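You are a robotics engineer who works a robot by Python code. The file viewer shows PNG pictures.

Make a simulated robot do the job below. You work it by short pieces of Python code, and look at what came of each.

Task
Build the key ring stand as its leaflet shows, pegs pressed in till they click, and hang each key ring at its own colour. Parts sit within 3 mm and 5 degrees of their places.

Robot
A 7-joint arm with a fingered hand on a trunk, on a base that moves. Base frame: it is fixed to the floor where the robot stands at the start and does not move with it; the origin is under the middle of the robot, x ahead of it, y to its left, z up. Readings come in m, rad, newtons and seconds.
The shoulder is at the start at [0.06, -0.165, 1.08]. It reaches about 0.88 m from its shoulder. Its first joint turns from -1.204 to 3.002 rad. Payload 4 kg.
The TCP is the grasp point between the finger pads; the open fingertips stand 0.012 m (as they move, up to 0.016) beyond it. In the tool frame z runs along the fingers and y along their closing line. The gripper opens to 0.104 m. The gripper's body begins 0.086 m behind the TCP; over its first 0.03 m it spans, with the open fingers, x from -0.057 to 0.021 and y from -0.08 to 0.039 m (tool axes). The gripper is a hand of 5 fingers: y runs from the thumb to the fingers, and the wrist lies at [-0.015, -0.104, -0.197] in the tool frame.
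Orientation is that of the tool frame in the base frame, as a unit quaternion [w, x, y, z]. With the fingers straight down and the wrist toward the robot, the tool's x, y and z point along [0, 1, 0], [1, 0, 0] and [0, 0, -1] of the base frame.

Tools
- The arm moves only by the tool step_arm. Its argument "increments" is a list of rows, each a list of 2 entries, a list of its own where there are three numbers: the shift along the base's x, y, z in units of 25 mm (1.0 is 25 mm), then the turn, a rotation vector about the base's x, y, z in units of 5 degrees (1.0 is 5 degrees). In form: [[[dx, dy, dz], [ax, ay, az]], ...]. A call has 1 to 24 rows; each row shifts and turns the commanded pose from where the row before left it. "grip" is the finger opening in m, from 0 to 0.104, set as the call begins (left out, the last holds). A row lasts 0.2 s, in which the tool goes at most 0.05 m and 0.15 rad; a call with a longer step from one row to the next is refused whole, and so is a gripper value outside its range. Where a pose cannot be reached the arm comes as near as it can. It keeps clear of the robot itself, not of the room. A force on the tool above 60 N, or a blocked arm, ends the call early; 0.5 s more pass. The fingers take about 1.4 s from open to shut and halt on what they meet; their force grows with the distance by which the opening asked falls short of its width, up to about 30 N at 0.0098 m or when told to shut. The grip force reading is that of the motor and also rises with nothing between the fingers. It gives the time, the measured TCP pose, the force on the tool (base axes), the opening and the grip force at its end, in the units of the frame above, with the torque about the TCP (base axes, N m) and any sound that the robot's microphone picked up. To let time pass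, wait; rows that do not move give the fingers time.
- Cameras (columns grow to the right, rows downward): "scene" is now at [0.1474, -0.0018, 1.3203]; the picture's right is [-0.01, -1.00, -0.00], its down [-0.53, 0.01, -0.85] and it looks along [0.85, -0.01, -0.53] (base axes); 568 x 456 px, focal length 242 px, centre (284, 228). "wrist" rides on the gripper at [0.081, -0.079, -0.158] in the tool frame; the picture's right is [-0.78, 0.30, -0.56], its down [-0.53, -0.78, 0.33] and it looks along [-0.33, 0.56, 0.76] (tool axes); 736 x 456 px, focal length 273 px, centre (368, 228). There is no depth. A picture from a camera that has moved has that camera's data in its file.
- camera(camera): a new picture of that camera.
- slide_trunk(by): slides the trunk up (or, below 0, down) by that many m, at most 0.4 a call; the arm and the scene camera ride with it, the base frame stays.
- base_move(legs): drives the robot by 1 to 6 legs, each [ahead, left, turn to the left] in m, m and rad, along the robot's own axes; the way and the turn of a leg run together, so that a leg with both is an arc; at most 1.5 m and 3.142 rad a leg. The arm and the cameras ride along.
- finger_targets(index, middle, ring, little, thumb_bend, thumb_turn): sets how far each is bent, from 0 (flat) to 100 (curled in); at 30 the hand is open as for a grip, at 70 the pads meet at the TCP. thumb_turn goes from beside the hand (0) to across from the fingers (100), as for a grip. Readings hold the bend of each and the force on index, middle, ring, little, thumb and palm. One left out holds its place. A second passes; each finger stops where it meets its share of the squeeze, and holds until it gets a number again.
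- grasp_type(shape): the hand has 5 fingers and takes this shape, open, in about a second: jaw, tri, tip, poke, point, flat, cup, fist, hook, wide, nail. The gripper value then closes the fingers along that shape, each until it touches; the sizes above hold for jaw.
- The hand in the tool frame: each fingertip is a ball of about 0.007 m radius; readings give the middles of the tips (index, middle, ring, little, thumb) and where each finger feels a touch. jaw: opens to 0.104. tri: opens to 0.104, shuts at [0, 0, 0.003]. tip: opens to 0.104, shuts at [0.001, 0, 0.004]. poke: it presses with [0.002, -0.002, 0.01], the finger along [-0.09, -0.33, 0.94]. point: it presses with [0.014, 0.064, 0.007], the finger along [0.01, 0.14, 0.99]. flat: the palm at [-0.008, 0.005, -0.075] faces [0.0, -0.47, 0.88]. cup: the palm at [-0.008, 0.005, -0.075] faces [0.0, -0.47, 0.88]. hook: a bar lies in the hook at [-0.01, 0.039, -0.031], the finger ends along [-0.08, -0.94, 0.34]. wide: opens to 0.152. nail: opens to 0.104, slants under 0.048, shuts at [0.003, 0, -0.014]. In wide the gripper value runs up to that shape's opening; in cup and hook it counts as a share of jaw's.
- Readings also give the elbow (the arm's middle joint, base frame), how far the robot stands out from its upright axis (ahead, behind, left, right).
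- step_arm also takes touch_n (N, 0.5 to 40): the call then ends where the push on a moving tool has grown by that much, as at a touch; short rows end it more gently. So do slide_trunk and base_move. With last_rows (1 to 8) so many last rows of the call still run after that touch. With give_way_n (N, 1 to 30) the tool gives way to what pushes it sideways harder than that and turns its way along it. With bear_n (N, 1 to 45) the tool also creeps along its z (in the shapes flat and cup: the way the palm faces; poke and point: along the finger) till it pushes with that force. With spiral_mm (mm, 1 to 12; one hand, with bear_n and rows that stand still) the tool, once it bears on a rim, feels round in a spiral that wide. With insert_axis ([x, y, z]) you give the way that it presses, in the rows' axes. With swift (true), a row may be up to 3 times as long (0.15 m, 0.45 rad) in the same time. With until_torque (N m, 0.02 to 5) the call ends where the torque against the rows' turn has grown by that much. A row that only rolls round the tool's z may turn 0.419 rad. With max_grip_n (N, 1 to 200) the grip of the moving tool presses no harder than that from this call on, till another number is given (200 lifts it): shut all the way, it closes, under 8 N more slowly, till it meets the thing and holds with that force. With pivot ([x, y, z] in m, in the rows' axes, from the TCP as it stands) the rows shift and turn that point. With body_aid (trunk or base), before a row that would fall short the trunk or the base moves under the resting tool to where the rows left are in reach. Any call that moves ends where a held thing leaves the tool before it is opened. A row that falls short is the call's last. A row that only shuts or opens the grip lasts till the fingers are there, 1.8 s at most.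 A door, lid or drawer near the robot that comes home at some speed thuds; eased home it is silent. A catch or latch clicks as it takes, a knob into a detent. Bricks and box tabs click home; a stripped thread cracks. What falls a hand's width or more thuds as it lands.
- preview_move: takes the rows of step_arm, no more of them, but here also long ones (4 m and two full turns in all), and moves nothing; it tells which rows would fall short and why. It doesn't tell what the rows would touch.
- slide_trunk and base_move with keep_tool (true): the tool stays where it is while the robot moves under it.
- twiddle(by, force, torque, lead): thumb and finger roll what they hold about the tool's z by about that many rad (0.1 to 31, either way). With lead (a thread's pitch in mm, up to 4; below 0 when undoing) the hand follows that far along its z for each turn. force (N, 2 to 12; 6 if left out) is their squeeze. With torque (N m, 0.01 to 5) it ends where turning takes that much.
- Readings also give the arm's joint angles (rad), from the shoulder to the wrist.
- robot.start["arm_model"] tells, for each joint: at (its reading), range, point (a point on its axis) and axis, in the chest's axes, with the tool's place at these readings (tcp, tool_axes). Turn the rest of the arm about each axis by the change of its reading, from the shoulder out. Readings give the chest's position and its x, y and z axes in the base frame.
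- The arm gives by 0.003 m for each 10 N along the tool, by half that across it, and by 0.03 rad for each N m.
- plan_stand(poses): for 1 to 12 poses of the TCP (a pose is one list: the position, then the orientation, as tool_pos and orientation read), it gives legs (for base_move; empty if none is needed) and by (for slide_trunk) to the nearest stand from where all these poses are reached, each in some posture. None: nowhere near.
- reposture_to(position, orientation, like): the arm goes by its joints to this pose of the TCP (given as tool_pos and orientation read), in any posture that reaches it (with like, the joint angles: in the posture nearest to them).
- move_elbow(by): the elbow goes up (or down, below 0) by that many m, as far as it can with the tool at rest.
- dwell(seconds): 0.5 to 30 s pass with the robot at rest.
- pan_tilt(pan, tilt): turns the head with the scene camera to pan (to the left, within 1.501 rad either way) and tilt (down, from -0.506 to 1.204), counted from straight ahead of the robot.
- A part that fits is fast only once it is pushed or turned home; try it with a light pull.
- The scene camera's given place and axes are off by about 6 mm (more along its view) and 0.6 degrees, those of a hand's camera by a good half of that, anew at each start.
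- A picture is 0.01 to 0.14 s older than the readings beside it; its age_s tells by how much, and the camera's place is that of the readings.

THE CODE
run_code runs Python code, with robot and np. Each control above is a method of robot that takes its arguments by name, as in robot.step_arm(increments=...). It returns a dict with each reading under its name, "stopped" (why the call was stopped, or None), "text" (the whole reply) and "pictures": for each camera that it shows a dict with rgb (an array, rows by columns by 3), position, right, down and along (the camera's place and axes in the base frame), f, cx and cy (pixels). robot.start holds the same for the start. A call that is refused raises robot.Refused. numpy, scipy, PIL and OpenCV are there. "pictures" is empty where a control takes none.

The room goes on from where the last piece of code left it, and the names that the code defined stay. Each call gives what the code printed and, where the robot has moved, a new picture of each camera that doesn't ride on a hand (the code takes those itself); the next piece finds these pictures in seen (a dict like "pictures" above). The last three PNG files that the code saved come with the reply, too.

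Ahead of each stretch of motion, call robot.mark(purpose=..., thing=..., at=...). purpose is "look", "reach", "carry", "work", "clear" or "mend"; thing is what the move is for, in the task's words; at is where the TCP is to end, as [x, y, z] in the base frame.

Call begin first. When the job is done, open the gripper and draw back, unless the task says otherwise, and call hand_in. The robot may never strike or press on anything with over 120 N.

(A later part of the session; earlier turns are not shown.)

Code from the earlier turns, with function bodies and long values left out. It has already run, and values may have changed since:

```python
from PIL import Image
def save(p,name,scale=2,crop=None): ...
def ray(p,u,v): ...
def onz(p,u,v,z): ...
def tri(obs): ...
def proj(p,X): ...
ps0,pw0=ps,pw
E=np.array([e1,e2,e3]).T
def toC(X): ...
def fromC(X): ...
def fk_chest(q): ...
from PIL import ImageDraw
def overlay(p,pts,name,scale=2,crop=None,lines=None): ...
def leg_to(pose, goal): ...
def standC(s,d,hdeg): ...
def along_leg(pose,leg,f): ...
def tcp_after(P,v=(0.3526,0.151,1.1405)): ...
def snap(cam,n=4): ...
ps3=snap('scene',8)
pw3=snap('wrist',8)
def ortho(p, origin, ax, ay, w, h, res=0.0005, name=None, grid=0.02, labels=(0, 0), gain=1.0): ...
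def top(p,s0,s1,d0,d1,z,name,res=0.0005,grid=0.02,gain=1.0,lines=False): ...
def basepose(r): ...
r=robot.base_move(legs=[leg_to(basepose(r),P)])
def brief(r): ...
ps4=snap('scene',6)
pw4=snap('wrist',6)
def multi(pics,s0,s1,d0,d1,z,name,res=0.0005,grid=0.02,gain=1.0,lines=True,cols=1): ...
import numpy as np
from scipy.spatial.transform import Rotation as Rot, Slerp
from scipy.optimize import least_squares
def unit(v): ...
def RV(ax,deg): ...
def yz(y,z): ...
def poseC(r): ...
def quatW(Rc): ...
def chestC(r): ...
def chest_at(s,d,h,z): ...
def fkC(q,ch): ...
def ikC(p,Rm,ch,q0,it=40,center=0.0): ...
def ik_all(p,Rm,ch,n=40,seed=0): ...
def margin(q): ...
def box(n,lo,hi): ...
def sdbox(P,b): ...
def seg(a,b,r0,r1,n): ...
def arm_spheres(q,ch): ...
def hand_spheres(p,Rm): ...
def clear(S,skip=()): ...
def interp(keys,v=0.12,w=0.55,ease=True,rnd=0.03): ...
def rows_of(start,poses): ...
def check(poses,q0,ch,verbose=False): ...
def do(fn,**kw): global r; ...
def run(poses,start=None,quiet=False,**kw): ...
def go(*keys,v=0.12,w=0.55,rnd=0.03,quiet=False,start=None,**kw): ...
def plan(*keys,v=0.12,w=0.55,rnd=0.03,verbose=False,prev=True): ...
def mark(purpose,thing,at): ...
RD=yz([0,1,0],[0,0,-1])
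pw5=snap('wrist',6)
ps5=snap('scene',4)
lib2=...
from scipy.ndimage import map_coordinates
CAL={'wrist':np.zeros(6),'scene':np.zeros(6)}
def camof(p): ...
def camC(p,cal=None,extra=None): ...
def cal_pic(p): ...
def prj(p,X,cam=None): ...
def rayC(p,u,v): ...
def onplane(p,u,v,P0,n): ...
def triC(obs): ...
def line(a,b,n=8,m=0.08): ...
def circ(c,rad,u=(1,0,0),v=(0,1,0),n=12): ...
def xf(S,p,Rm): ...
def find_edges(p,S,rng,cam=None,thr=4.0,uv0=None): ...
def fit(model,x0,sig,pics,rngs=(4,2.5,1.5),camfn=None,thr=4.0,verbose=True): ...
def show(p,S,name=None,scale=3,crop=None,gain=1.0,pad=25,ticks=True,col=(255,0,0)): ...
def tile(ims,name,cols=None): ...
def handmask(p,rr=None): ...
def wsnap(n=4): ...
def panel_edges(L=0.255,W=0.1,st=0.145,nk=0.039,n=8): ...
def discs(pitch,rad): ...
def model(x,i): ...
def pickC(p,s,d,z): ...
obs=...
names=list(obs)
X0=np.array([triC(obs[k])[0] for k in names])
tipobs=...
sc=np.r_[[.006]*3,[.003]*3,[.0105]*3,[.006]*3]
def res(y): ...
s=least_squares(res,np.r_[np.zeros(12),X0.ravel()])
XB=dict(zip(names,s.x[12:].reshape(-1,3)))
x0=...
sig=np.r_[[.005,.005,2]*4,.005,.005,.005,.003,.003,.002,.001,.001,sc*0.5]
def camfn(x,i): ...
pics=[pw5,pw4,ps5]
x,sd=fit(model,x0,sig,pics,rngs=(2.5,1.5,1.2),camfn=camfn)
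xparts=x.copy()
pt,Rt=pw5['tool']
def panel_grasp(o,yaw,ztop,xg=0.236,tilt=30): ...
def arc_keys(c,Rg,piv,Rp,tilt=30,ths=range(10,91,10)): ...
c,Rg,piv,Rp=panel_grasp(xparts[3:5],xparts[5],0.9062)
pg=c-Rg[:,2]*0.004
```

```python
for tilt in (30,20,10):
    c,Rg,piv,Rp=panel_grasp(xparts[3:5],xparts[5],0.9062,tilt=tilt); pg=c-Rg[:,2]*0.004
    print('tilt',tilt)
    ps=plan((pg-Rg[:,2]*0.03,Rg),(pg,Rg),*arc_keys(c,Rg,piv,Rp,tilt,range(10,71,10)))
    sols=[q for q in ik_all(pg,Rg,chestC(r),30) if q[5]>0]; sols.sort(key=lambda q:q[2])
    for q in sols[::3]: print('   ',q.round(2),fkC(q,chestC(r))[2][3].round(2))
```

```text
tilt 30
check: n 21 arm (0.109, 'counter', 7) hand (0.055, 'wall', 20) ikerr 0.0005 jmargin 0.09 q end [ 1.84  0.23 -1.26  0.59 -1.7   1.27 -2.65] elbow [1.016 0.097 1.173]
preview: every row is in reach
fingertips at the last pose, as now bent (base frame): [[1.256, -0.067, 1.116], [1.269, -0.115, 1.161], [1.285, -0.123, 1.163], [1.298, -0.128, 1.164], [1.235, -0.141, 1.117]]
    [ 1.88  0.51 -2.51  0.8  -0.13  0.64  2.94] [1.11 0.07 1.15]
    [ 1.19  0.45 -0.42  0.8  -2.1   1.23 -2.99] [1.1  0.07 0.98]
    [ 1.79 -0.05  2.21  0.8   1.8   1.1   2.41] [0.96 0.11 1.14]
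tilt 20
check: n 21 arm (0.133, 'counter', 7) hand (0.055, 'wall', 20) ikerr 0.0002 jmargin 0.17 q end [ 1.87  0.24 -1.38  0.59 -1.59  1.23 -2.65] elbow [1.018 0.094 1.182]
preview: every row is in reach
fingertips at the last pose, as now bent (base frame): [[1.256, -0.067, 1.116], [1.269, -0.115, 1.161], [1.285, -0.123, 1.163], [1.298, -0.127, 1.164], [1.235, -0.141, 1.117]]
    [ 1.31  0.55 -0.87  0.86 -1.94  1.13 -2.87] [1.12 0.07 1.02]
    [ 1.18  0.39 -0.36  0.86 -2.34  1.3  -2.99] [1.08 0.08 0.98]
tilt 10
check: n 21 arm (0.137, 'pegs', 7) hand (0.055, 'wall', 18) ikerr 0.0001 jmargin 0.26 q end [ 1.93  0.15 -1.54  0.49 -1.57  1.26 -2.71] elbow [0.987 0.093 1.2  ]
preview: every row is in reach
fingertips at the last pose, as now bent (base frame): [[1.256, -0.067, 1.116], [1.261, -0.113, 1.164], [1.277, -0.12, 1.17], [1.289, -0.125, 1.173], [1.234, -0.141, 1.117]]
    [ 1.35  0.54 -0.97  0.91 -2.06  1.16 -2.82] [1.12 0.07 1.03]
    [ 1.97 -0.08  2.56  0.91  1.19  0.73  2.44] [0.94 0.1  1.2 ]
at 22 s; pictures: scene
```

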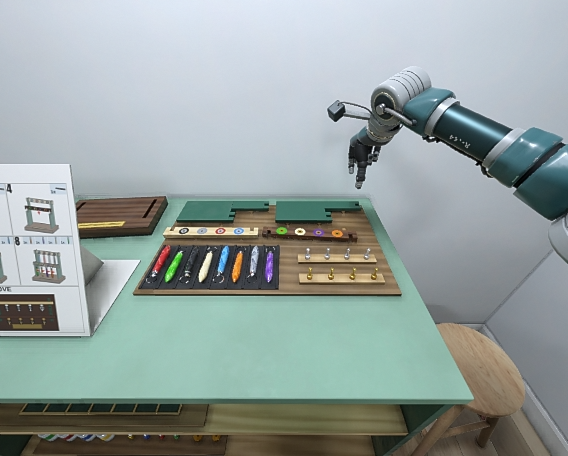

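```python
tilt=25
c,Rg,piv,Rp=panel_grasp(xparts[3:5],xparts[5],0.9062,tilt=tilt); pg=c-Rg[:,2]*0.004
go((pg+[0,0,0.025],Rg),v=0.1,grip=0.058)
pw6=wsnap()
pics=[pw6,pw5,pw4,ps5]
x,sd=fit(model,xparts,np.r_[sig[:20],sc*0.4],pics,rngs=(3,1.5,1.2),camfn=camfn); print(x);print(sd)
CAL['wrist']=x[20:26].copy();CAL['scene']=x[26:32].copy(); xparts=x.copy()
show(pw6,np.r_[model(x,0),xf(np.c_[pw6['tips'],pw6['tips']],*pw6['tool'])],'a.png',2.5,crop=(0,60,460,420),gain=1.4)
```

```text
stopped None | tcpC [1.0086 0.4836 0.9297] F [ 0.0508 -1.6485  0.7   ] M [ 0.0151 -0.0165 -0.01  ] w 0.0584 gf 0.0
  axesC [-0.909  0.01   0.418] [ 0.009  1.    -0.005] [-0.418 -0.001 -0.909] q [1.532, 0.639, -1.372, 0.834, -1.456, 0.963, -2.871]
  ff [0.0, 0.1, 0.0, 0.0, 0.0, 0.0] bend [47.0, 93.0, 95.0, 96.0, 47.0, 100.0] baseC [ 0.7878 -0.284 ] 90.1 chestz 1.0804 elbowC [1.1374 0.0606 1.0738]
  >> joints allow a turn about the tool's z of: [1.047, 0.0]
fit med|res| px [(0.15, 57), (0.13, 108), (0.17, 106), (0.13, 191)]
[ 0.4927  0.5097 -0.6708  0.7723  0.5063 -0.5858  0.6038  0.3555 -2.4734  0.8609  0.3484 -5.1557  0.9068  0.9092  0.2569  0.1006  0.1454  0.0404
  0.0483  0.0137  0.0054  0.0111  0.0006 -0.0003  0.0024 -0.0001 -0.0048  0.0061  0.0051  0.0013  0.0005  0.0002]
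[0.0008 0.0013 0.1764 0.0006 0.0011 0.109  0.0008 0.0012 0.383  0.0006 0.001  0.1129 0.0005 0.0004 0.0004 0.0002 0.0003 0.0002 0.0001 0.0001 0.0011
 0.0011 0.0015 0.0007 0.0009 0.0008 0.0023 0.0023 0.0013 0.0016 0.0016 0.0014]
at 24 s; pictures: scene, a.png
```

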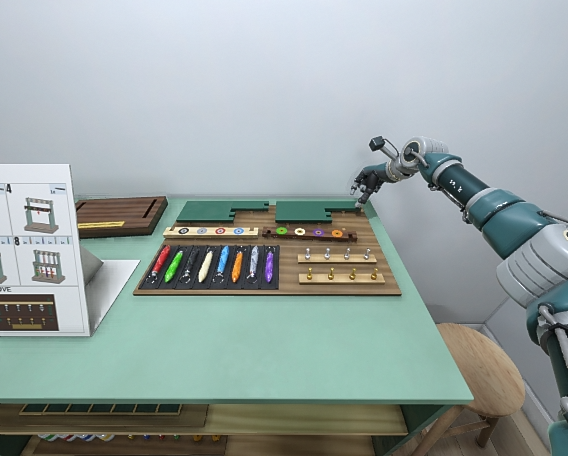

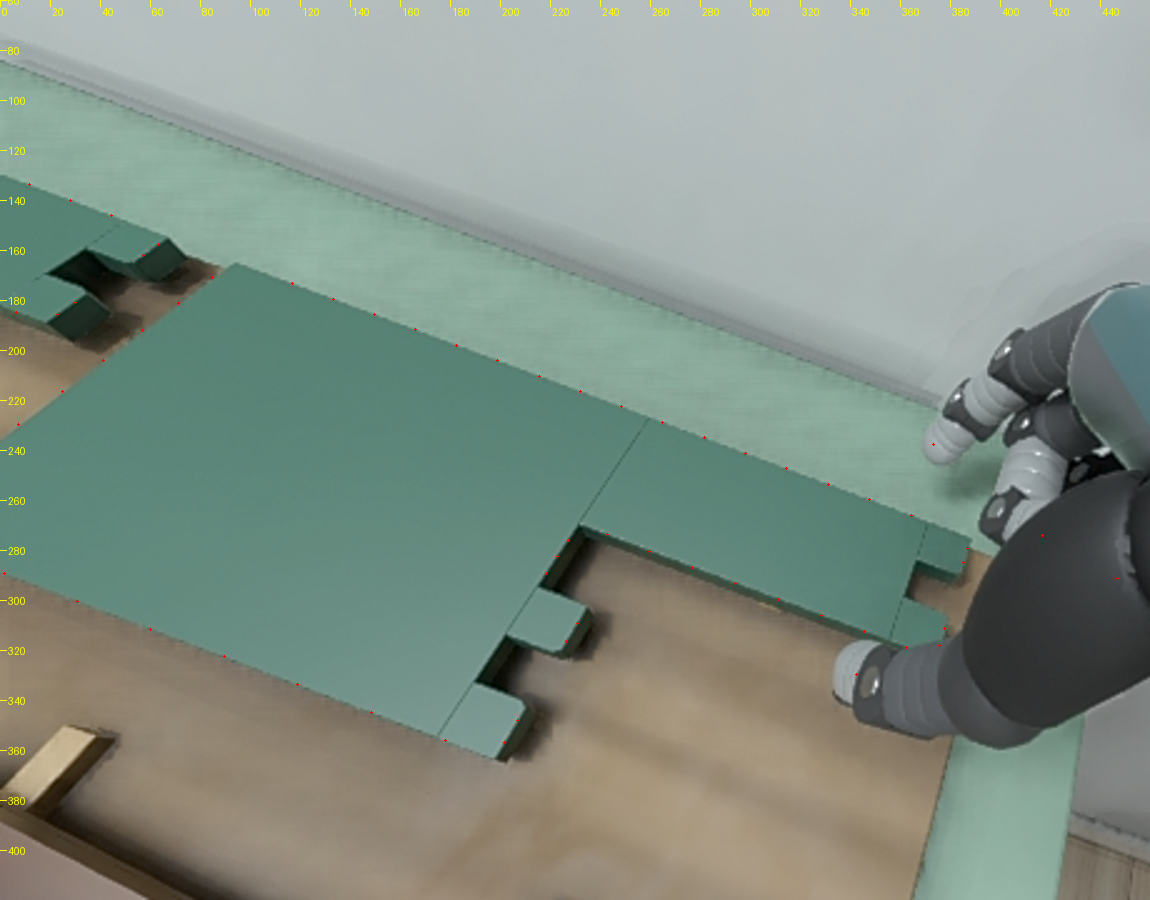

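```python
def tip_sil(p,k,rad,a0,a1,n=10):
    pt,Rt=p['tool'];c=pt+Rt@p['tips'][k];o,M=camC(p);w=unit(c-o);u=unit(M[:,0]-w*(M[:,0]@w));v=np.cross(w,u)
    t=np.radians(np.linspace(a0,a1,n))[:,None]
    return np.c_[c+rad*(np.cos(t)*u+np.sin(t)*v),-np.sin(t)*u+np.cos(t)*v]
def ear_low(L,W,st,nk,t):
    return np.r_[line([L,0,-t],[L,-0.013,-t],3,.3),line([L,-nk,-t],[L,-nk+0.013,-t],3,.3),line([st+.015,-W,-t],[st+.015,-W+.013,-t],3,.3),line([st+.015,-W+.026,-t],[st+.015,-W+.039,-t],3,.3)]
pics=[pw6,pw5,pw4,ps5]
def model2(x,i):
    S=model(x,i);p=pics[i]
    if 'tips' in p: S=np.r_[S,tip_sil(p,0,x[32],55,215,14),tip_sil(p,4,x[33],175,275,8)]
    return S
def camfn2(x,i):
    p=pics[i];o,M=camC(p,{'wrist':x[20:26],'scene':x[26:32]});return o,M
nomask=[p.pop('mask',None) for p in (pw6,pw5)]
for p in (pw6,pw5):
    p['mask']=handmask(p)
x0=np.r_[xparts,0.0063,0.0085];x0[8]=-0.7;x0[20:26]=[0.0038,0.0111,-0.0009,-0.0026,0.0015,0.0001];x0[7]=0.353
x,sd=fit(model2,x0,np.r_[sig[:20],sc*0.5,0.0005,0.0005],pics,rngs=(2,1.5,1.2),camfn=camfn2); print(x);print(sd)
CAL['wrist']=x[20:26].copy();CAL['scene']=x[26:32].copy(); xparts=x.copy()
lo=[xf(ear_low(*x[14:18],t),np.array([x[3*k],x[3*k+1],x[12]]),RV([0,0,1],x[3*k+2])) for t in (0.009,) for k in (0,1)]
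tile([show(pw6,np.r_[model2(x,0),lo[0],lo[1]],None,6,crop=cr,gain=1.4) for cr in [(0,130,90,210),(180,285,250,375),(325,215,400,350)]],'a.png')
```

```text
fit med|res| px [(0.17, 77), (0.15, 130), (0.19, 106), (0.15, 190)]
[ 0.4914  0.5096 -0.7032  0.7707  0.5063 -0.6273  0.602   0.3544 -1.3634  0.859   0.3483 -5.21    0.9074  0.9097  0.2567  0.1005  0.1451  0.0404
  0.0482  0.0136  0.0063  0.0123  0.002  -0.0023  0.0019 -0.0007 -0.004   0.0046  0.0051  0.0007  0.0006  0.0012  0.0058  0.0079]
[0.0007 0.001  0.1891 0.0004 0.0005 0.1182 0.0006 0.0008 0.4088 0.0003 0.0004 0.1158 0.0004 0.0004 0.0004 0.0002 0.0003 0.0002 0.0001 0.0001 0.0011
 0.0011 0.0016 0.0003 0.0004 0.0006 0.0026 0.0027 0.0014 0.0019 0.0018 0.0015 0.0002 0.0002]
at 24 s; pictures: a.png
```

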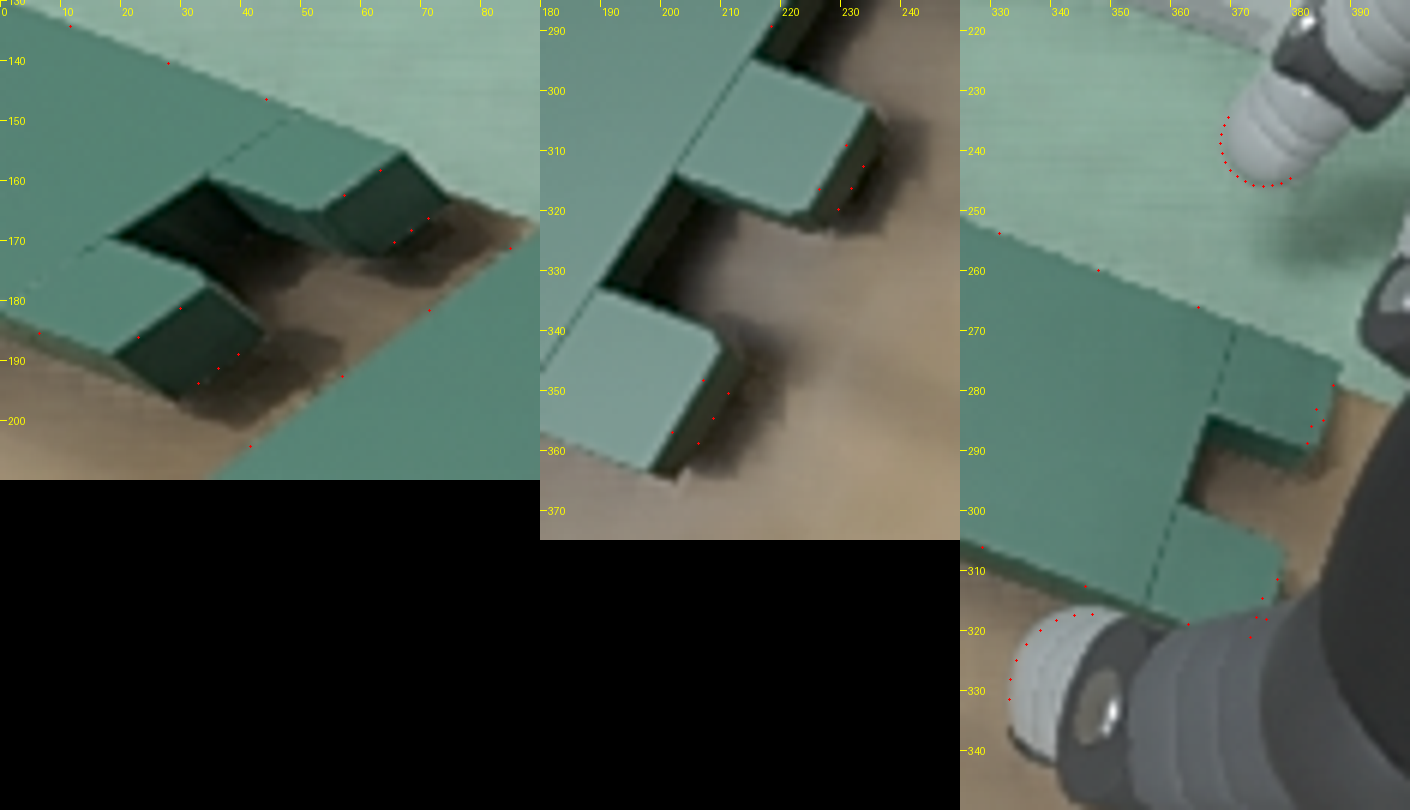

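```python
def panel_grasp(o,yaw,ztop,xg=0.236,tilt=30):
    Rp=RV([0,0,1],yaw); c=np.array([o[0],o[1],ztop])+Rp@np.array([xg,-0.02,-0.005]); Rg=Rp@RV([0,1,0],tilt)@RD
    piv=np.array([o[0],o[1],ztop])+Rp@np.array([0,-0.02,-0.015])
    return c,Rg,piv,Rp
c,Rg,piv,Rp=panel_grasp(xparts[3:5],xparts[5],0.907,tilt=tilt); pg=c-Rg[:,2]*0.0043+Rg[:,1]*0.0003
go((pg,Rg),v=0.03,rnd=0.005,touch_n=4)
def tipsC():
    p,Rm=poseC(r); return np.array(r['fingertips'])@Rm.T+p
def grip(wd,n=None,rows=1,**kw):
    if n is not None: kw['max_grip_n']=n
    do('step_arm',increments=[[[0,0,0],[0,0,0]]]*rows,grip=wd,**kw); brief(r)
print(tipsC()[[0,4]],c)
if not r['stopped']:
    grip(0.0,5); print(tipsC()[[0,4]]); print(r['text'])
pw7=wsnap(); show(pw7,model(xparts,0),'a.png',4,crop=(220,190,460,380),gain=1.4)
```

```text
stopped None | tcpC [1.0098 0.4838 0.9059] F [-0.5628  0.1525  0.2   ] M [ 0.0069  0.0123 -0.03  ] w 0.0584 gf 0.1
  axesC [-0.906  0.007  0.423] [0.009 1.    0.003] [-0.423  0.006 -0.906] q [1.487, 0.646, -1.365, 0.843, -1.452, 0.918, -2.885]
  ff [0.0, 0.0, 0.0, 0.1, 0.1, 0.0] bend [47.0, 93.0, 95.0, 96.0, 47.0, 100.0] baseC [ 0.7878 -0.284 ] 90.1 chestz 1.0803 elbowC [1.141  0.0588 1.0577]
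  >> joints allow a turn about the tool's z of: [1.222, 0.0]
[[1.0086 0.5206 0.9025]
 [1.0088 0.447  0.9035]] [1.0065 0.4837 0.902 ]
stopped None | tcpC [1.0099 0.4839 0.9058] F [-0.1361  0.4811 -0.4   ] M [-0.0192 -0.0054 -0.02  ] w 0.0357 gf 5.0
  axesC [-0.906  0.007  0.423] [0.009 1.    0.003] [-0.423  0.006 -0.906] q [1.487, 0.646, -1.367, 0.845, -1.452, 0.918, -2.883]
  ff [4.4, 0.0, 0.0, 0.0, 4.3, 0.0] bend [57.0, 96.0, 98.0, 99.0, 56.0, 100.0] baseC [ 0.7878 -0.284 ] 90.1 chestz 1.0803 elbowC [1.141  0.0588 1.0577]
  >> mean force: [-0.11, -0.01, 0.02] | touch: [[0.0004, 0.0199, 0.0034], -, -, -, [-0.0005, -0.0211, 0.0028]] | joints allow a turn about the tool's z of: [1.222, 0.0]
[[1.008  0.5081 0.9021]
 [1.0083 0.4573 0.9023]]
t: 27.6
tool_pos: [1.3981, -0.1487, 0.9058]
orientation: [-0.214, 0.138, 0.966, 0.032]
ft_force: [0.0, 0.5, -0.4]
mean force: [-0.11, -0.01, 0.02]
moment: [-0.02, 0.0, -0.02]
width: 0.0357
grip_force: 5.0
shape: tip
bend: [57.0, 96.0, 98.0, 99.0, 56.0, 100.0]
finger forces: [4.4, 0.0, 0.0, 0.0, 4.3, 0.0]
fingertips: [[0.0003, 0.0242, 0.0043], [-0.0093, -0.004, -0.0503], [-0.025, -0.0068, -0.0586], [-0.0361, -0.0079, -0.0646], [-0.0002, -0.0266, 0.0037]]
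touch: [[0.0004, 0.0199, 0.0034], -, -, -, [-0.0005, -0.0211, 0.0028]]
joint angles: [1.487, 0.646, -1.367, 0.845, -1.452, 0.918, -2.883]
elbow: [1.4085, -0.5934, 1.0577]
joints allow a turn about the tool's z of: [1.222, 0.0]
trunk travel left (down, up): [-0.575, 0.335]
robot x, y, heading: [0.9753, -0.8271, 1.297]
stands out: [0.818, 0.24, 0.24, 0.426]
chest position: [0.98, -0.8263, 1.0803]
chest axes: [[0.2717, 0.9624, -0.0035], [-0.9624, 0.2718, 0.003], [0.0038, 0.0026, 1.0]]
head pan, tilt: [0.0, 0.66]
at 28 s; pictures: scene, a.png
```

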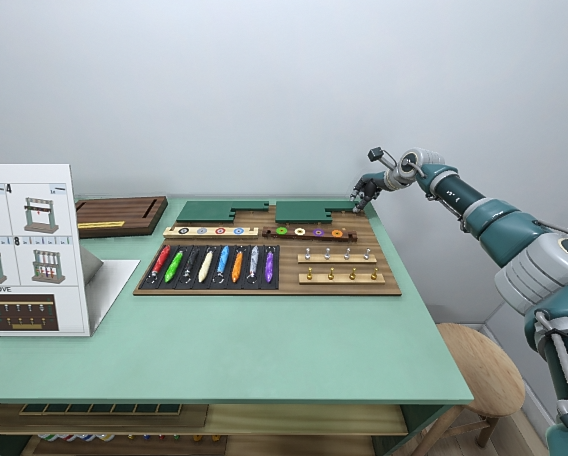

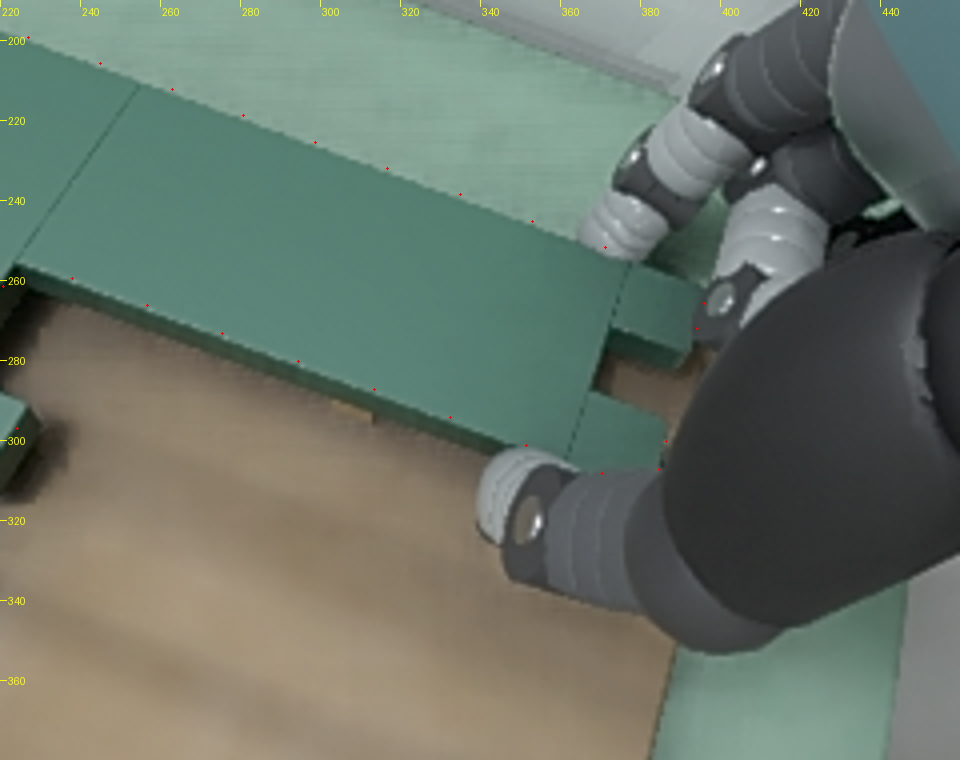

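```python
mark('carry','the first side panel',[0.21,0.48,1.125])
c=tipsC()[[0,4]].mean(0)
ks=arc_keys(c,Rg,piv,Rp,tilt,range(10,91,10))
for k in ks: k[0][1]+=c[1]-ks[0][0][1] if False else 0
print([k[0] for k in ks])
go(*ks[:3],v=0.06,rnd=0.01); print(r.get('touch'),r.get('fingertips'))
pw8=wsnap(); ps8=snap('scene',3)
tile([show(pw8,None,None,1.6,crop=(0,100,480,440),gain=1.4),show(ps8,None,None,4.5,crop=(260,110,420,230),gain=1.2)],'a.png')
```

```text
[array([1.0059, 0.4837, 0.9433]), array([0.9949, 0.4838, 0.9831]), array([0.9771, 0.484 , 1.0204]), array([0.9531, 0.4843, 1.0539]), array([0.9237, 0.4846, 1.0826]), array([0.8898, 0.485 , 1.1057]), array([0.852 , 0.4854, 1.1227]), array([0.8116, 0.4858, 1.1328]), array([0.77  , 0.4863, 1.1357])]
stopped None | tcpC [0.9756 0.4846 1.0193] F [-0.5646 -0.5755 -1.5   ] M [ 0.0398 -0.0303  0.03  ] w 0.035 gf 4.7
  axesC [-0.905  0.016  0.424] [0.018 1.    0.   ] [-0.424  0.008 -0.906] q [1.681, 0.578, -1.367, 0.82, -1.487, 1.084, -2.763]
  ff [4.3, 0.0, 0.1, 0.0, 4.3, 0.0] bend [57.0, 99.0, 100.0, 100.0, 56.0, 100.0] baseC [ 0.7878 -0.284 ] 90.1 chestz 1.0803 elbowC [1.1242 0.0645 1.1188]
  >> touch: [[0.0, 0.0191, 0.003], -, -, -, [0.0011, -0.0212, 0.0028]] | joints allow a turn about the tool's z of: [1.047, 0.0]
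[[0.0, 0.0191, 0.003], None, None, None, [0.0011, -0.0212, 0.0028]] [[0.0003, 0.0242, 0.0043], [-0.0095, -0.0029, -0.0577], [-0.025, -0.0053, -0.064], [-0.0375, -0.006, -0.069], [0.0007, -0.0265, 0.003]]
at 30 s; pictures: scene, a.png
```

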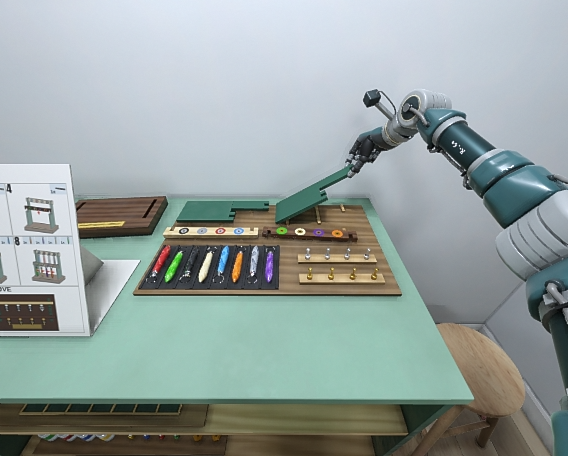

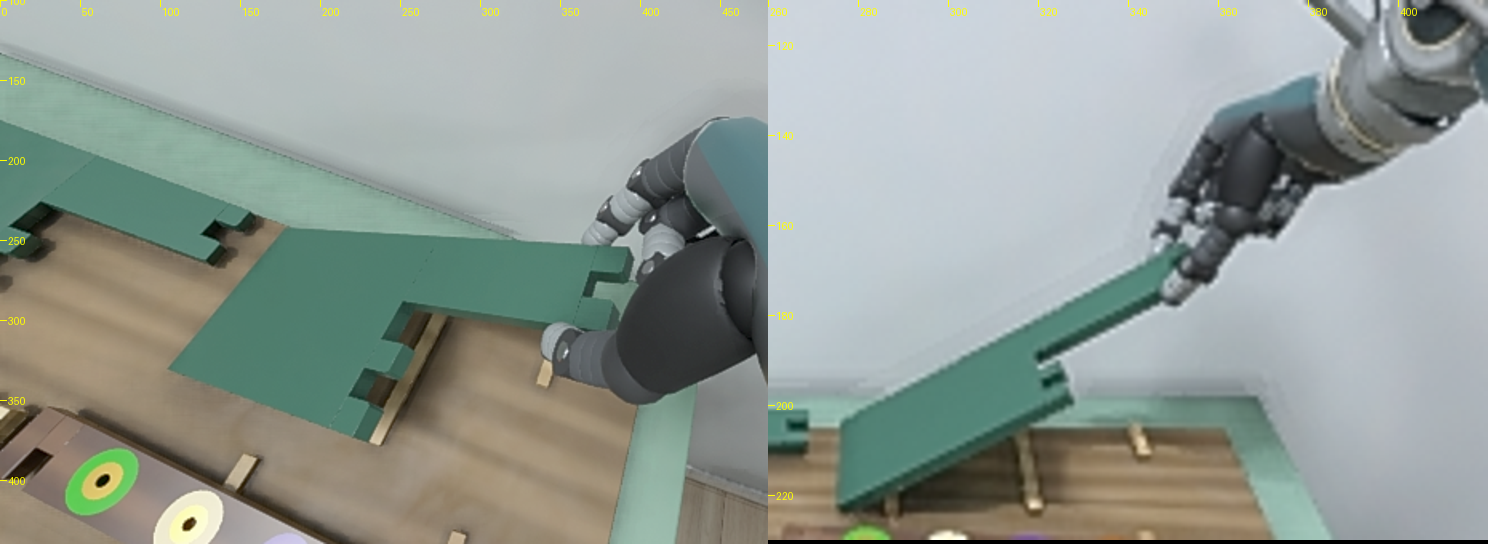

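```python
PD=dict(L=0.256,W=0.1005,st=0.1452,nk=0.0403)
PE=panel_edges(**PD)
def pose6(x,p0,R0): return p0+x[:3],Rot.from_rotvec(x[3:6]).as_matrix()@R0
def fit_panel(pics,theta,Rp,rngs=(6,3,1.5),xg=0.2375,edges=None,sig=[.002]*3+[.03,.08,.03]):
    c=tipsC()[[0,4]].mean(0)+poseC(r)[1][:,1]*0.0008;R0=RV(Rp[:,1],-theta)@Rp;g=np.array([xg,-0.020,-0.005]);S=PE if edges is None else edges
    def md(x,i):
        pc,Rm=pose6(x,c,R0);return xf(S,pc-Rm@g,Rm)
    x,sd=fit(md,np.zeros(6),sig,pics,rngs);pc,Rm=pose6(x,c,R0);o=pc-Rm@g
    pt,Rt=poseC(r)
    print('panel origin',o,'axes',*Rm.T.round(3),'theta',np.degrees(np.arcsin(Rm[2,0])).round(1))
    print(' tips in panel frame',((tipsC()[[0,4]]-o)@Rm).round(4).tolist(),'sd',sd)
    return o,Rm,md(x,0)
o,Rm,S=fit_panel([pw8,ps8],30,Rp)
go(*ks[3:6],v=0.06,rnd=0.01)
pw9=wsnap(); ps9=snap('scene',3)
o,Rm,S=fit_panel([pw9,ps9],60,Rp)
tile([show(pw9,S,None,2.4,crop=(140,180,460,400),gain=1.4),show(ps9,S,None,3.5,crop=(250,80,420,230),gain=1.2)],'a.png')
```

```text
fit med|res| px [(0.14, 44), (0.13, 51)]
panel origin [0.7686 0.5047 0.8982] axes [ 0.854 -0.011  0.52 ] [ 0.014  1.    -0.002] [-0.52   0.008  0.854] theta 31.3
 tips in panel frame [[0.2364, 0.0067, -0.0064], [0.237, -0.044, -0.0054]] sd [0.0003 0.0003 0.0005 0.004  0.0018 0.0026]
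stopped None | tcpC [0.8901 0.4864 1.1072] F [-0.4666  0.1798 -0.1   ] M [-0.0027  0.0096 -0.01  ] w 0.0343 gf 4.9
  axesC [-0.905  0.007  0.426] [0.009 1.    0.002] [-0.426  0.006 -0.905] q [1.831, 0.375, -1.372, 0.684, -1.51, 1.187, -2.665]
  ff [4.6, 0.0, 0.0, 0.0, 4.7, 0.0] bend [56.0, 99.0, 100.0, 100.0, 56.0, 100.0] baseC [ 0.7878 -0.284 ] 90.1 chestz 1.0818 elbowC [1.0588 0.0848 1.1665]
  >> touch: [[0.0006, 0.0188, 0.0043], -, -, -, [0.0002, -0.021, 0.0022]] | joints allow a turn about the tool's z of: [0.698, -0.175]
fit med|res| px [(0.08, 45), (0.13, 48)]
panel origin [0.7785 0.5051 0.894 ] axes [ 0.446 -0.002  0.895] [0.001 1.    0.002] [-0.895 -0.     0.446] theta 63.5
 tips in panel frame [[0.2364, 0.006, -0.0046], [0.2371, -0.045, -0.0042]] sd [0.0002 0.0004 0.0008 0.003  0.0017 0.0039]
at 33 s; pictures: scene, a.png
```

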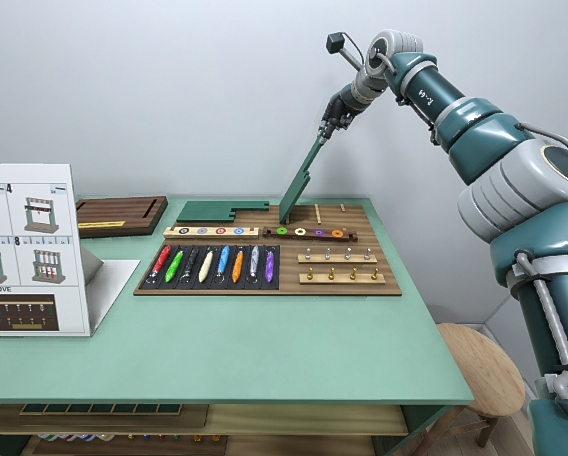

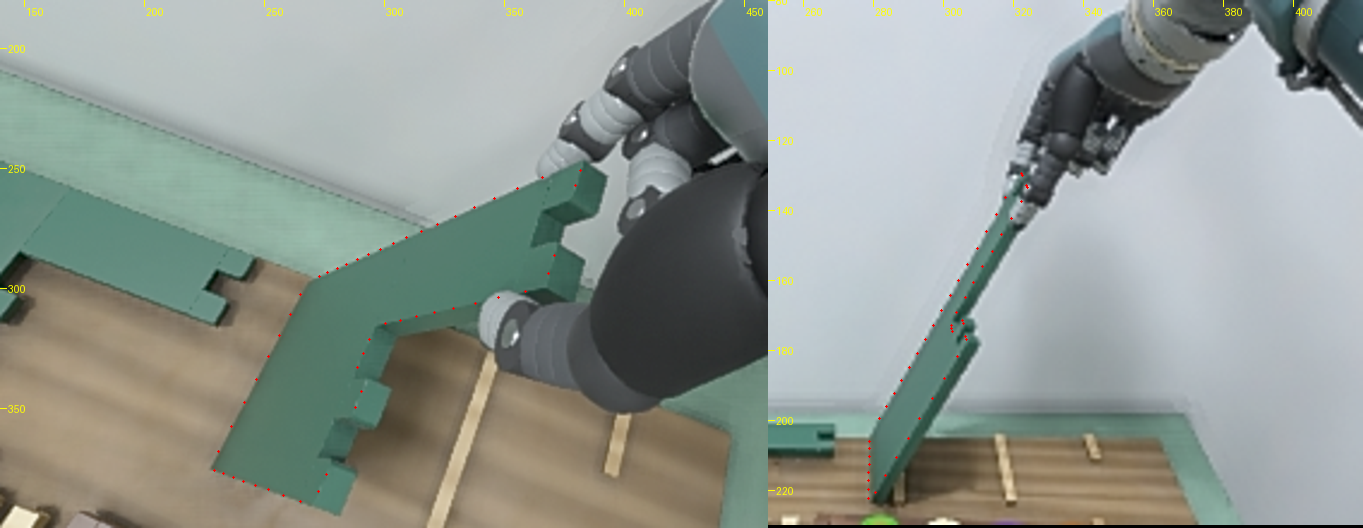

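```python
grip(0.0,15)
do('slide_trunk',by=0.22,keep_tool=True); brief(r)
pt,Rt=poseC(r); piv2=o+Rm@np.array([0,-0.02,-0.01])
ks2=[]
for f,lift in ((0.5,0.015),(1.0,0.05)):
    Q=RV([0,1,0],-26.5*f); ks2.append((piv2+Q@(pt-piv2)+np.array([0,-0.3*lift,lift]),Q@Rt))
ps=plan(*ks2,v=0.08)
```

```text
stopped None | tcpC [0.8902 0.4865 1.1071] F [ 0.138   0.2469 -0.5   ] M [ 0.    0.   -0.01] w 0.0329 gf 14.7
  axesC [-0.905  0.007  0.426] [0.009 1.    0.002] [-0.426  0.006 -0.905] q [1.829, 0.375, -1.372, 0.686, -1.51, 1.187, -2.665]
  ff [13.4, 0.1, 0.0, 0.0, 13.5, 0.0] bend [57.0, 100.0, 100.0, 100.0, 57.0, 100.0] baseC [ 0.7878 -0.284 ] 90.1 chestz 1.0819 elbowC [1.0588 0.0848 1.1665]
  >> mean force: [-0.07, 0.28, -0.65] | touch: [[0.001, 0.0193, 0.0035], -, -, -, [0.0006, -0.0211, 0.0028]] | joints allow a turn about the tool's z of: [0.698, -0.175]
stopped None | tcpC [0.8902 0.4861 1.1069] F [-0.3703  0.207   0.5   ] M [0.0042 0.022  0.02  ] w 0.0333 gf 14.8
  axesC [-0.905  0.007  0.426] [0.009 1.    0.002] [-0.426  0.006 -0.905] q [1.497, 0.518, -1.484, 0.969, -1.6, 0.812, -2.559]
  ff [15.5, 0.0, 0.0, 0.1, 15.3, 0.0] bend [58.0, 100.0, 100.0, 100.0, 57.0, 100.0] baseC [ 0.7878 -0.284 ] 90.1 chestz 1.3024 elbowC [1.1026 0.0789 1.2825]
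  >> touch: [[0.0013, 0.0188, 0.004], -, -, -, [0.0012, -0.021, 0.0029]]
check: n 12 arm (0.15, 'wall', 0) hand (0.054, 'wall', 0) ikerr 0.0 jmargin 0.44 q end [ 1.75  0.15 -1.69  0.87 -1.85  1.15 -2.34] elbow [0.987 0.111 1.36 ]
preview: every row is in reach
fingertips at the last pose, as now bent (base frame): [[1.18, -0.077, 1.176], [1.181, -0.104, 1.239], [1.196, -0.11, 1.246], [1.207, -0.116, 1.251], [1.167, -0.124, 1.177]]
at 38 s; pictures: scene
```

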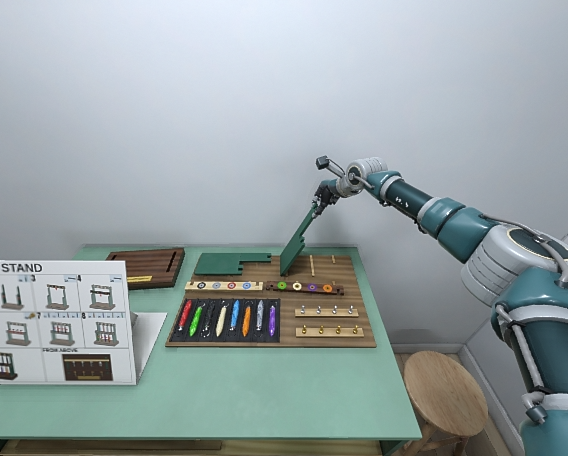

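```python
run(ps)
def drive(s,d=-0.284,h=90,**kw):
    do('base_move',legs=[leg_to(basepose(r),standC(s,d,h))],**kw); brief(r)
drive(0.50)
pw10=wsnap(); ps10=snap('scene',4)
o,Rm,S=fit_panel([pw10,ps10],90,Rp)
tile([show(pw10,S,None,2,crop=(0,60,460,456),gain=1.4),show(ps10,S,None,3,crop=(150,120,350,330),gain=1.2)],'a.png')
```

```text
stopped None | tcpC [0.7817 0.4711 1.1796] F [ 0.4793 -0.5919 -1.2   ] M [0.0165 0.0151 0.01  ] w 0.0332 gf 14.4
  axesC [-1.     0.005 -0.025] [0.005 1.    0.008] [ 0.025  0.007 -1.   ] q [1.752, 0.161, -1.684, 0.892, -1.859, 1.157, -2.325]
  ff [15.1, 0.1, 0.0, 0.0, 15.2, 0.0] bend [58.0, 100.0, 100.0, 100.0, 57.0, 100.0] baseC [ 0.7878 -0.284 ] 90.1 chestz 1.3015 elbowC [0.9862 0.1077 1.3614]
  >> touch: [[0.0017, 0.0186, 0.0045], -, -, -, [0.0011, -0.0207, 0.0025]] | joints allow a turn about the tool's z of: [0.698, -0.349]
stopped None | tcpC [0.493  0.4713 1.1809] F [-0.483  -0.8641 -1.2   ] M [ 0.0123 -0.0069  0.01  ] w 0.0332 gf 15.0
  axesC [-1.     0.005 -0.023] [0.005 1.    0.007] [ 0.023  0.007 -1.   ] q [1.752, 0.159, -1.684, 0.892, -1.859, 1.157, -2.325]
  ff [15.1, 0.0, 0.0, 0.0, 15.2, 0.0] bend [58.0, 100.0, 100.0, 100.0, 57.0, 100.0] baseC [ 0.4983 -0.2851] 90.2 chestz 1.3005 elbowC [0.7012 0.1082 1.3623]
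  >> touch: [[0.0011, 0.0192, 0.0041], -, -, -, [0.0014, -0.0207, 0.003]]
fit med|res| px [(0.15, 43), (0.28, 45)]
panel origin [0.4819 0.4922 0.9425] axes [ 0.032 -0.013  0.999] [0.008 1.    0.013] [-0.999  0.007  0.032] theta 88.0
 tips in panel frame [[0.2353, 0.0049, -0.0033], [0.2361, -0.0444, -0.0021]] sd [0.0003 0.0004 0.0007 0.0026 0.0019 0.0043]
at 43 s; pictures: scene, a.png
```

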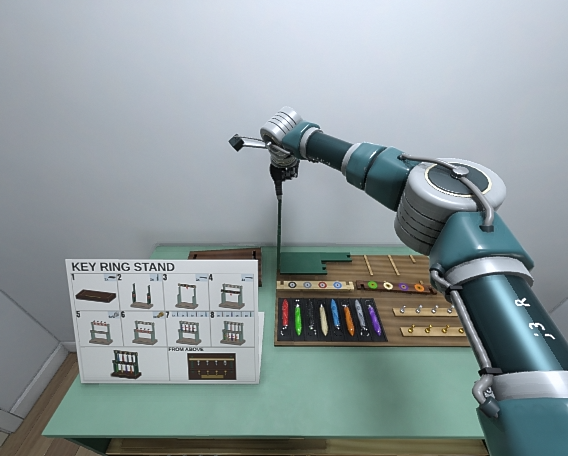

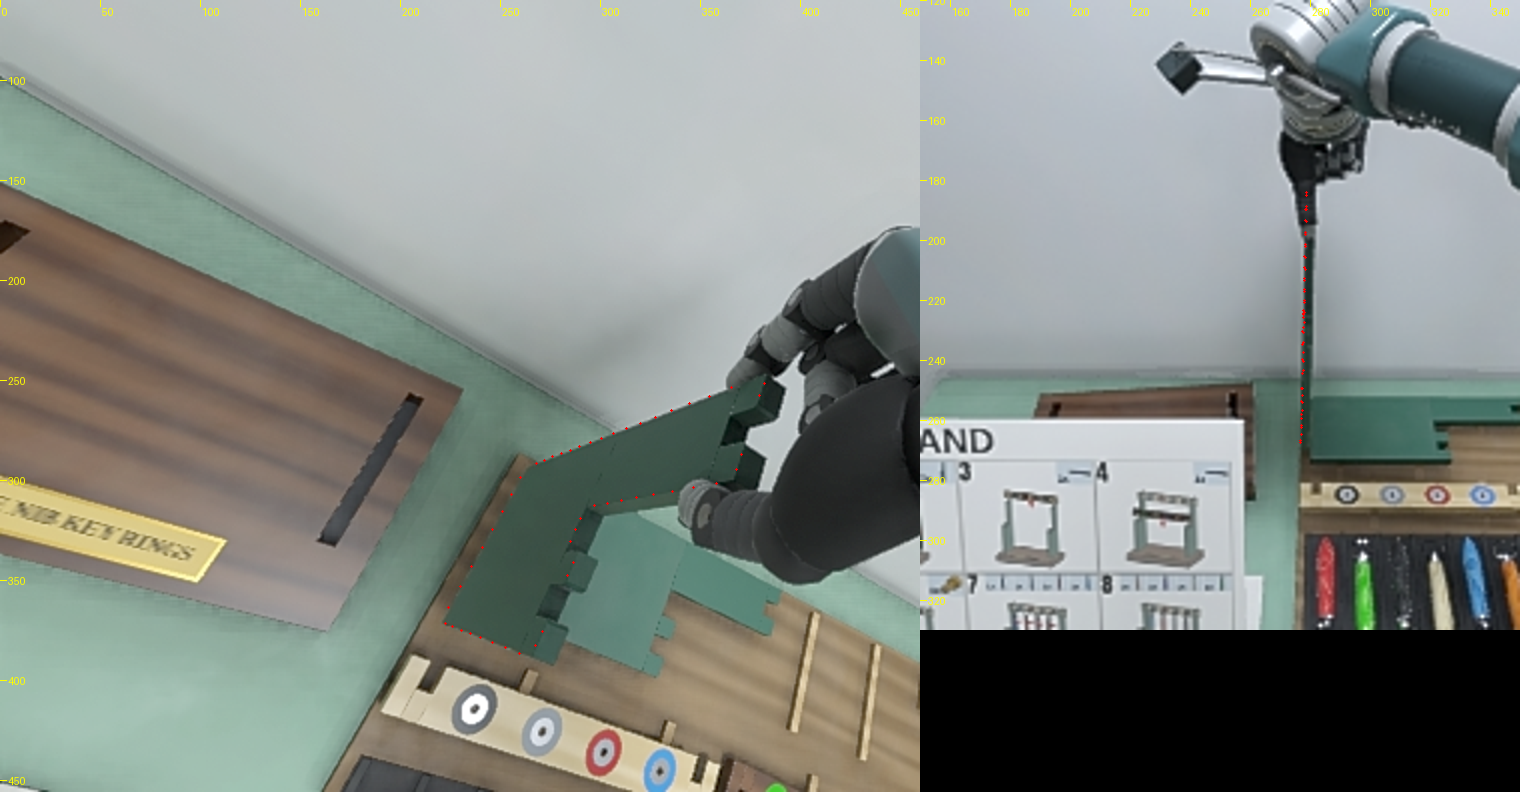

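```python
for nm,o_ in {'br':[(pw10,231,254.5),(ps0,263,220),(pw0,404.5,140.5),(ps5,167,196)],'fr':[(pw10,163.5,375.5),(ps0,311,224),(ps5,153,229)],'bl':[(ps0,237,273),(pw0,348.5,206)]}.items(): print(nm,triC(o_))
im=top(cal_pic(pw10),0.17,0.50,0.33,0.56,0.902,'a.png',res=0.0003,grid=0.02,gain=1.5)
```

```text
br (array([0.4197, 0.5273, 0.9141]), [[0.2, 0.9], [0.9, -0.3], [-1.3, -1.7], [-1.0, 0.4]])
fr (array([0.437 , 0.3714, 0.9077]), [[5.4, -0.3], [0.3, 0.9], [-1.7, -0.5]])
bl (array([0.1539, 0.5072, 0.9123]), [[-1.0, 2.5], [2.8, -1.9]])
at 43 s; pictures: a.png
```

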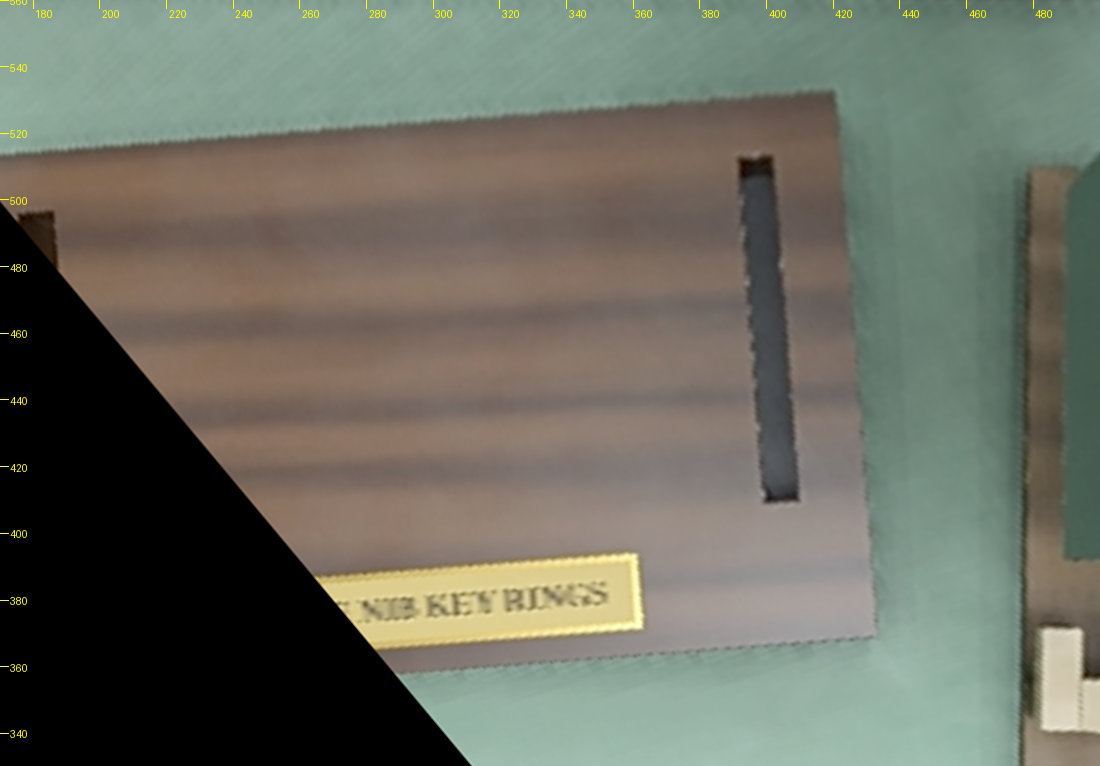

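```python
mark('carry','the first side panel',[0.19,0.472,1.13])
drive(0.215)
pw11=wsnap(6)
# base frame: origin centre of top face, x to the right, y to the back
def base_edges(L,W,sx,y0,y1,sw,which=(0,1)):
    S=[line([-L/2,W/2,0],[L/2,W/2,0],14),line([-L/2,-W/2,0],[L/2,-W/2,0],14),line([-L/2,-W/2,0],[-L/2,W/2,0],8),line([L/2,-W/2,0],[L/2,W/2,0],8)]
    for k in which:
        xx=(2*k-1)*sx
        S+=[line([xx-sw/2,y0,0],[xx-sw/2,y1,0],10),line([xx+sw/2,y0,0],[xx+sw/2,y1,0],10),line([xx-sw/2,y0,0],[xx+sw/2,y0,0],2,.35),line([xx-sw/2,y1,0],[xx+sw/2,y1,0],2,.35)]
    return np.concatenate(S)
def base_model(x,which=(0,1)): return xf(base_edges(*x[4:10],which=which),x[:3],RV([0,0,1],x[3]))
xb=np.array([0.296,0.440,0.910,4.3,0.26,0.16,0.106,-0.039,0.062,0.0105])
tile([show(pw10,base_model(xb),None,2.6,crop=(0,140,250,390),gain=1.4),show(pw11,base_model(xb),None,3.2,crop=(180,220,440,456),gain=1.4)],'a.png')
```

```text
stopped None | tcpC [0.2097 0.4731 1.1804] F [-0.0817  0.2887 -0.8   ] M [ 0.0123 -0.0069 -0.02  ] w 0.0332 gf 14.7
  axesC [-1.     0.013 -0.023] [0.013 1.    0.005] [ 0.024  0.005 -1.   ] q [1.752, 0.159, -1.684, 0.892, -1.859, 1.157, -2.323]
  ff [15.0, 0.0, 0.1, 0.0, 15.2, 0.1] bend [58.0, 100.0, 100.0, 100.0, 57.0, 100.0] baseC [ 0.2138 -0.2827] 89.4 chestz 1.3019 elbowC [0.4132 0.109  1.3633]
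  >> touch: [[0.0008, 0.0185, 0.0036], -, -, -, [0.0009, -0.0211, 0.0031]]
at 46 s; pictures: scene, a.png
```

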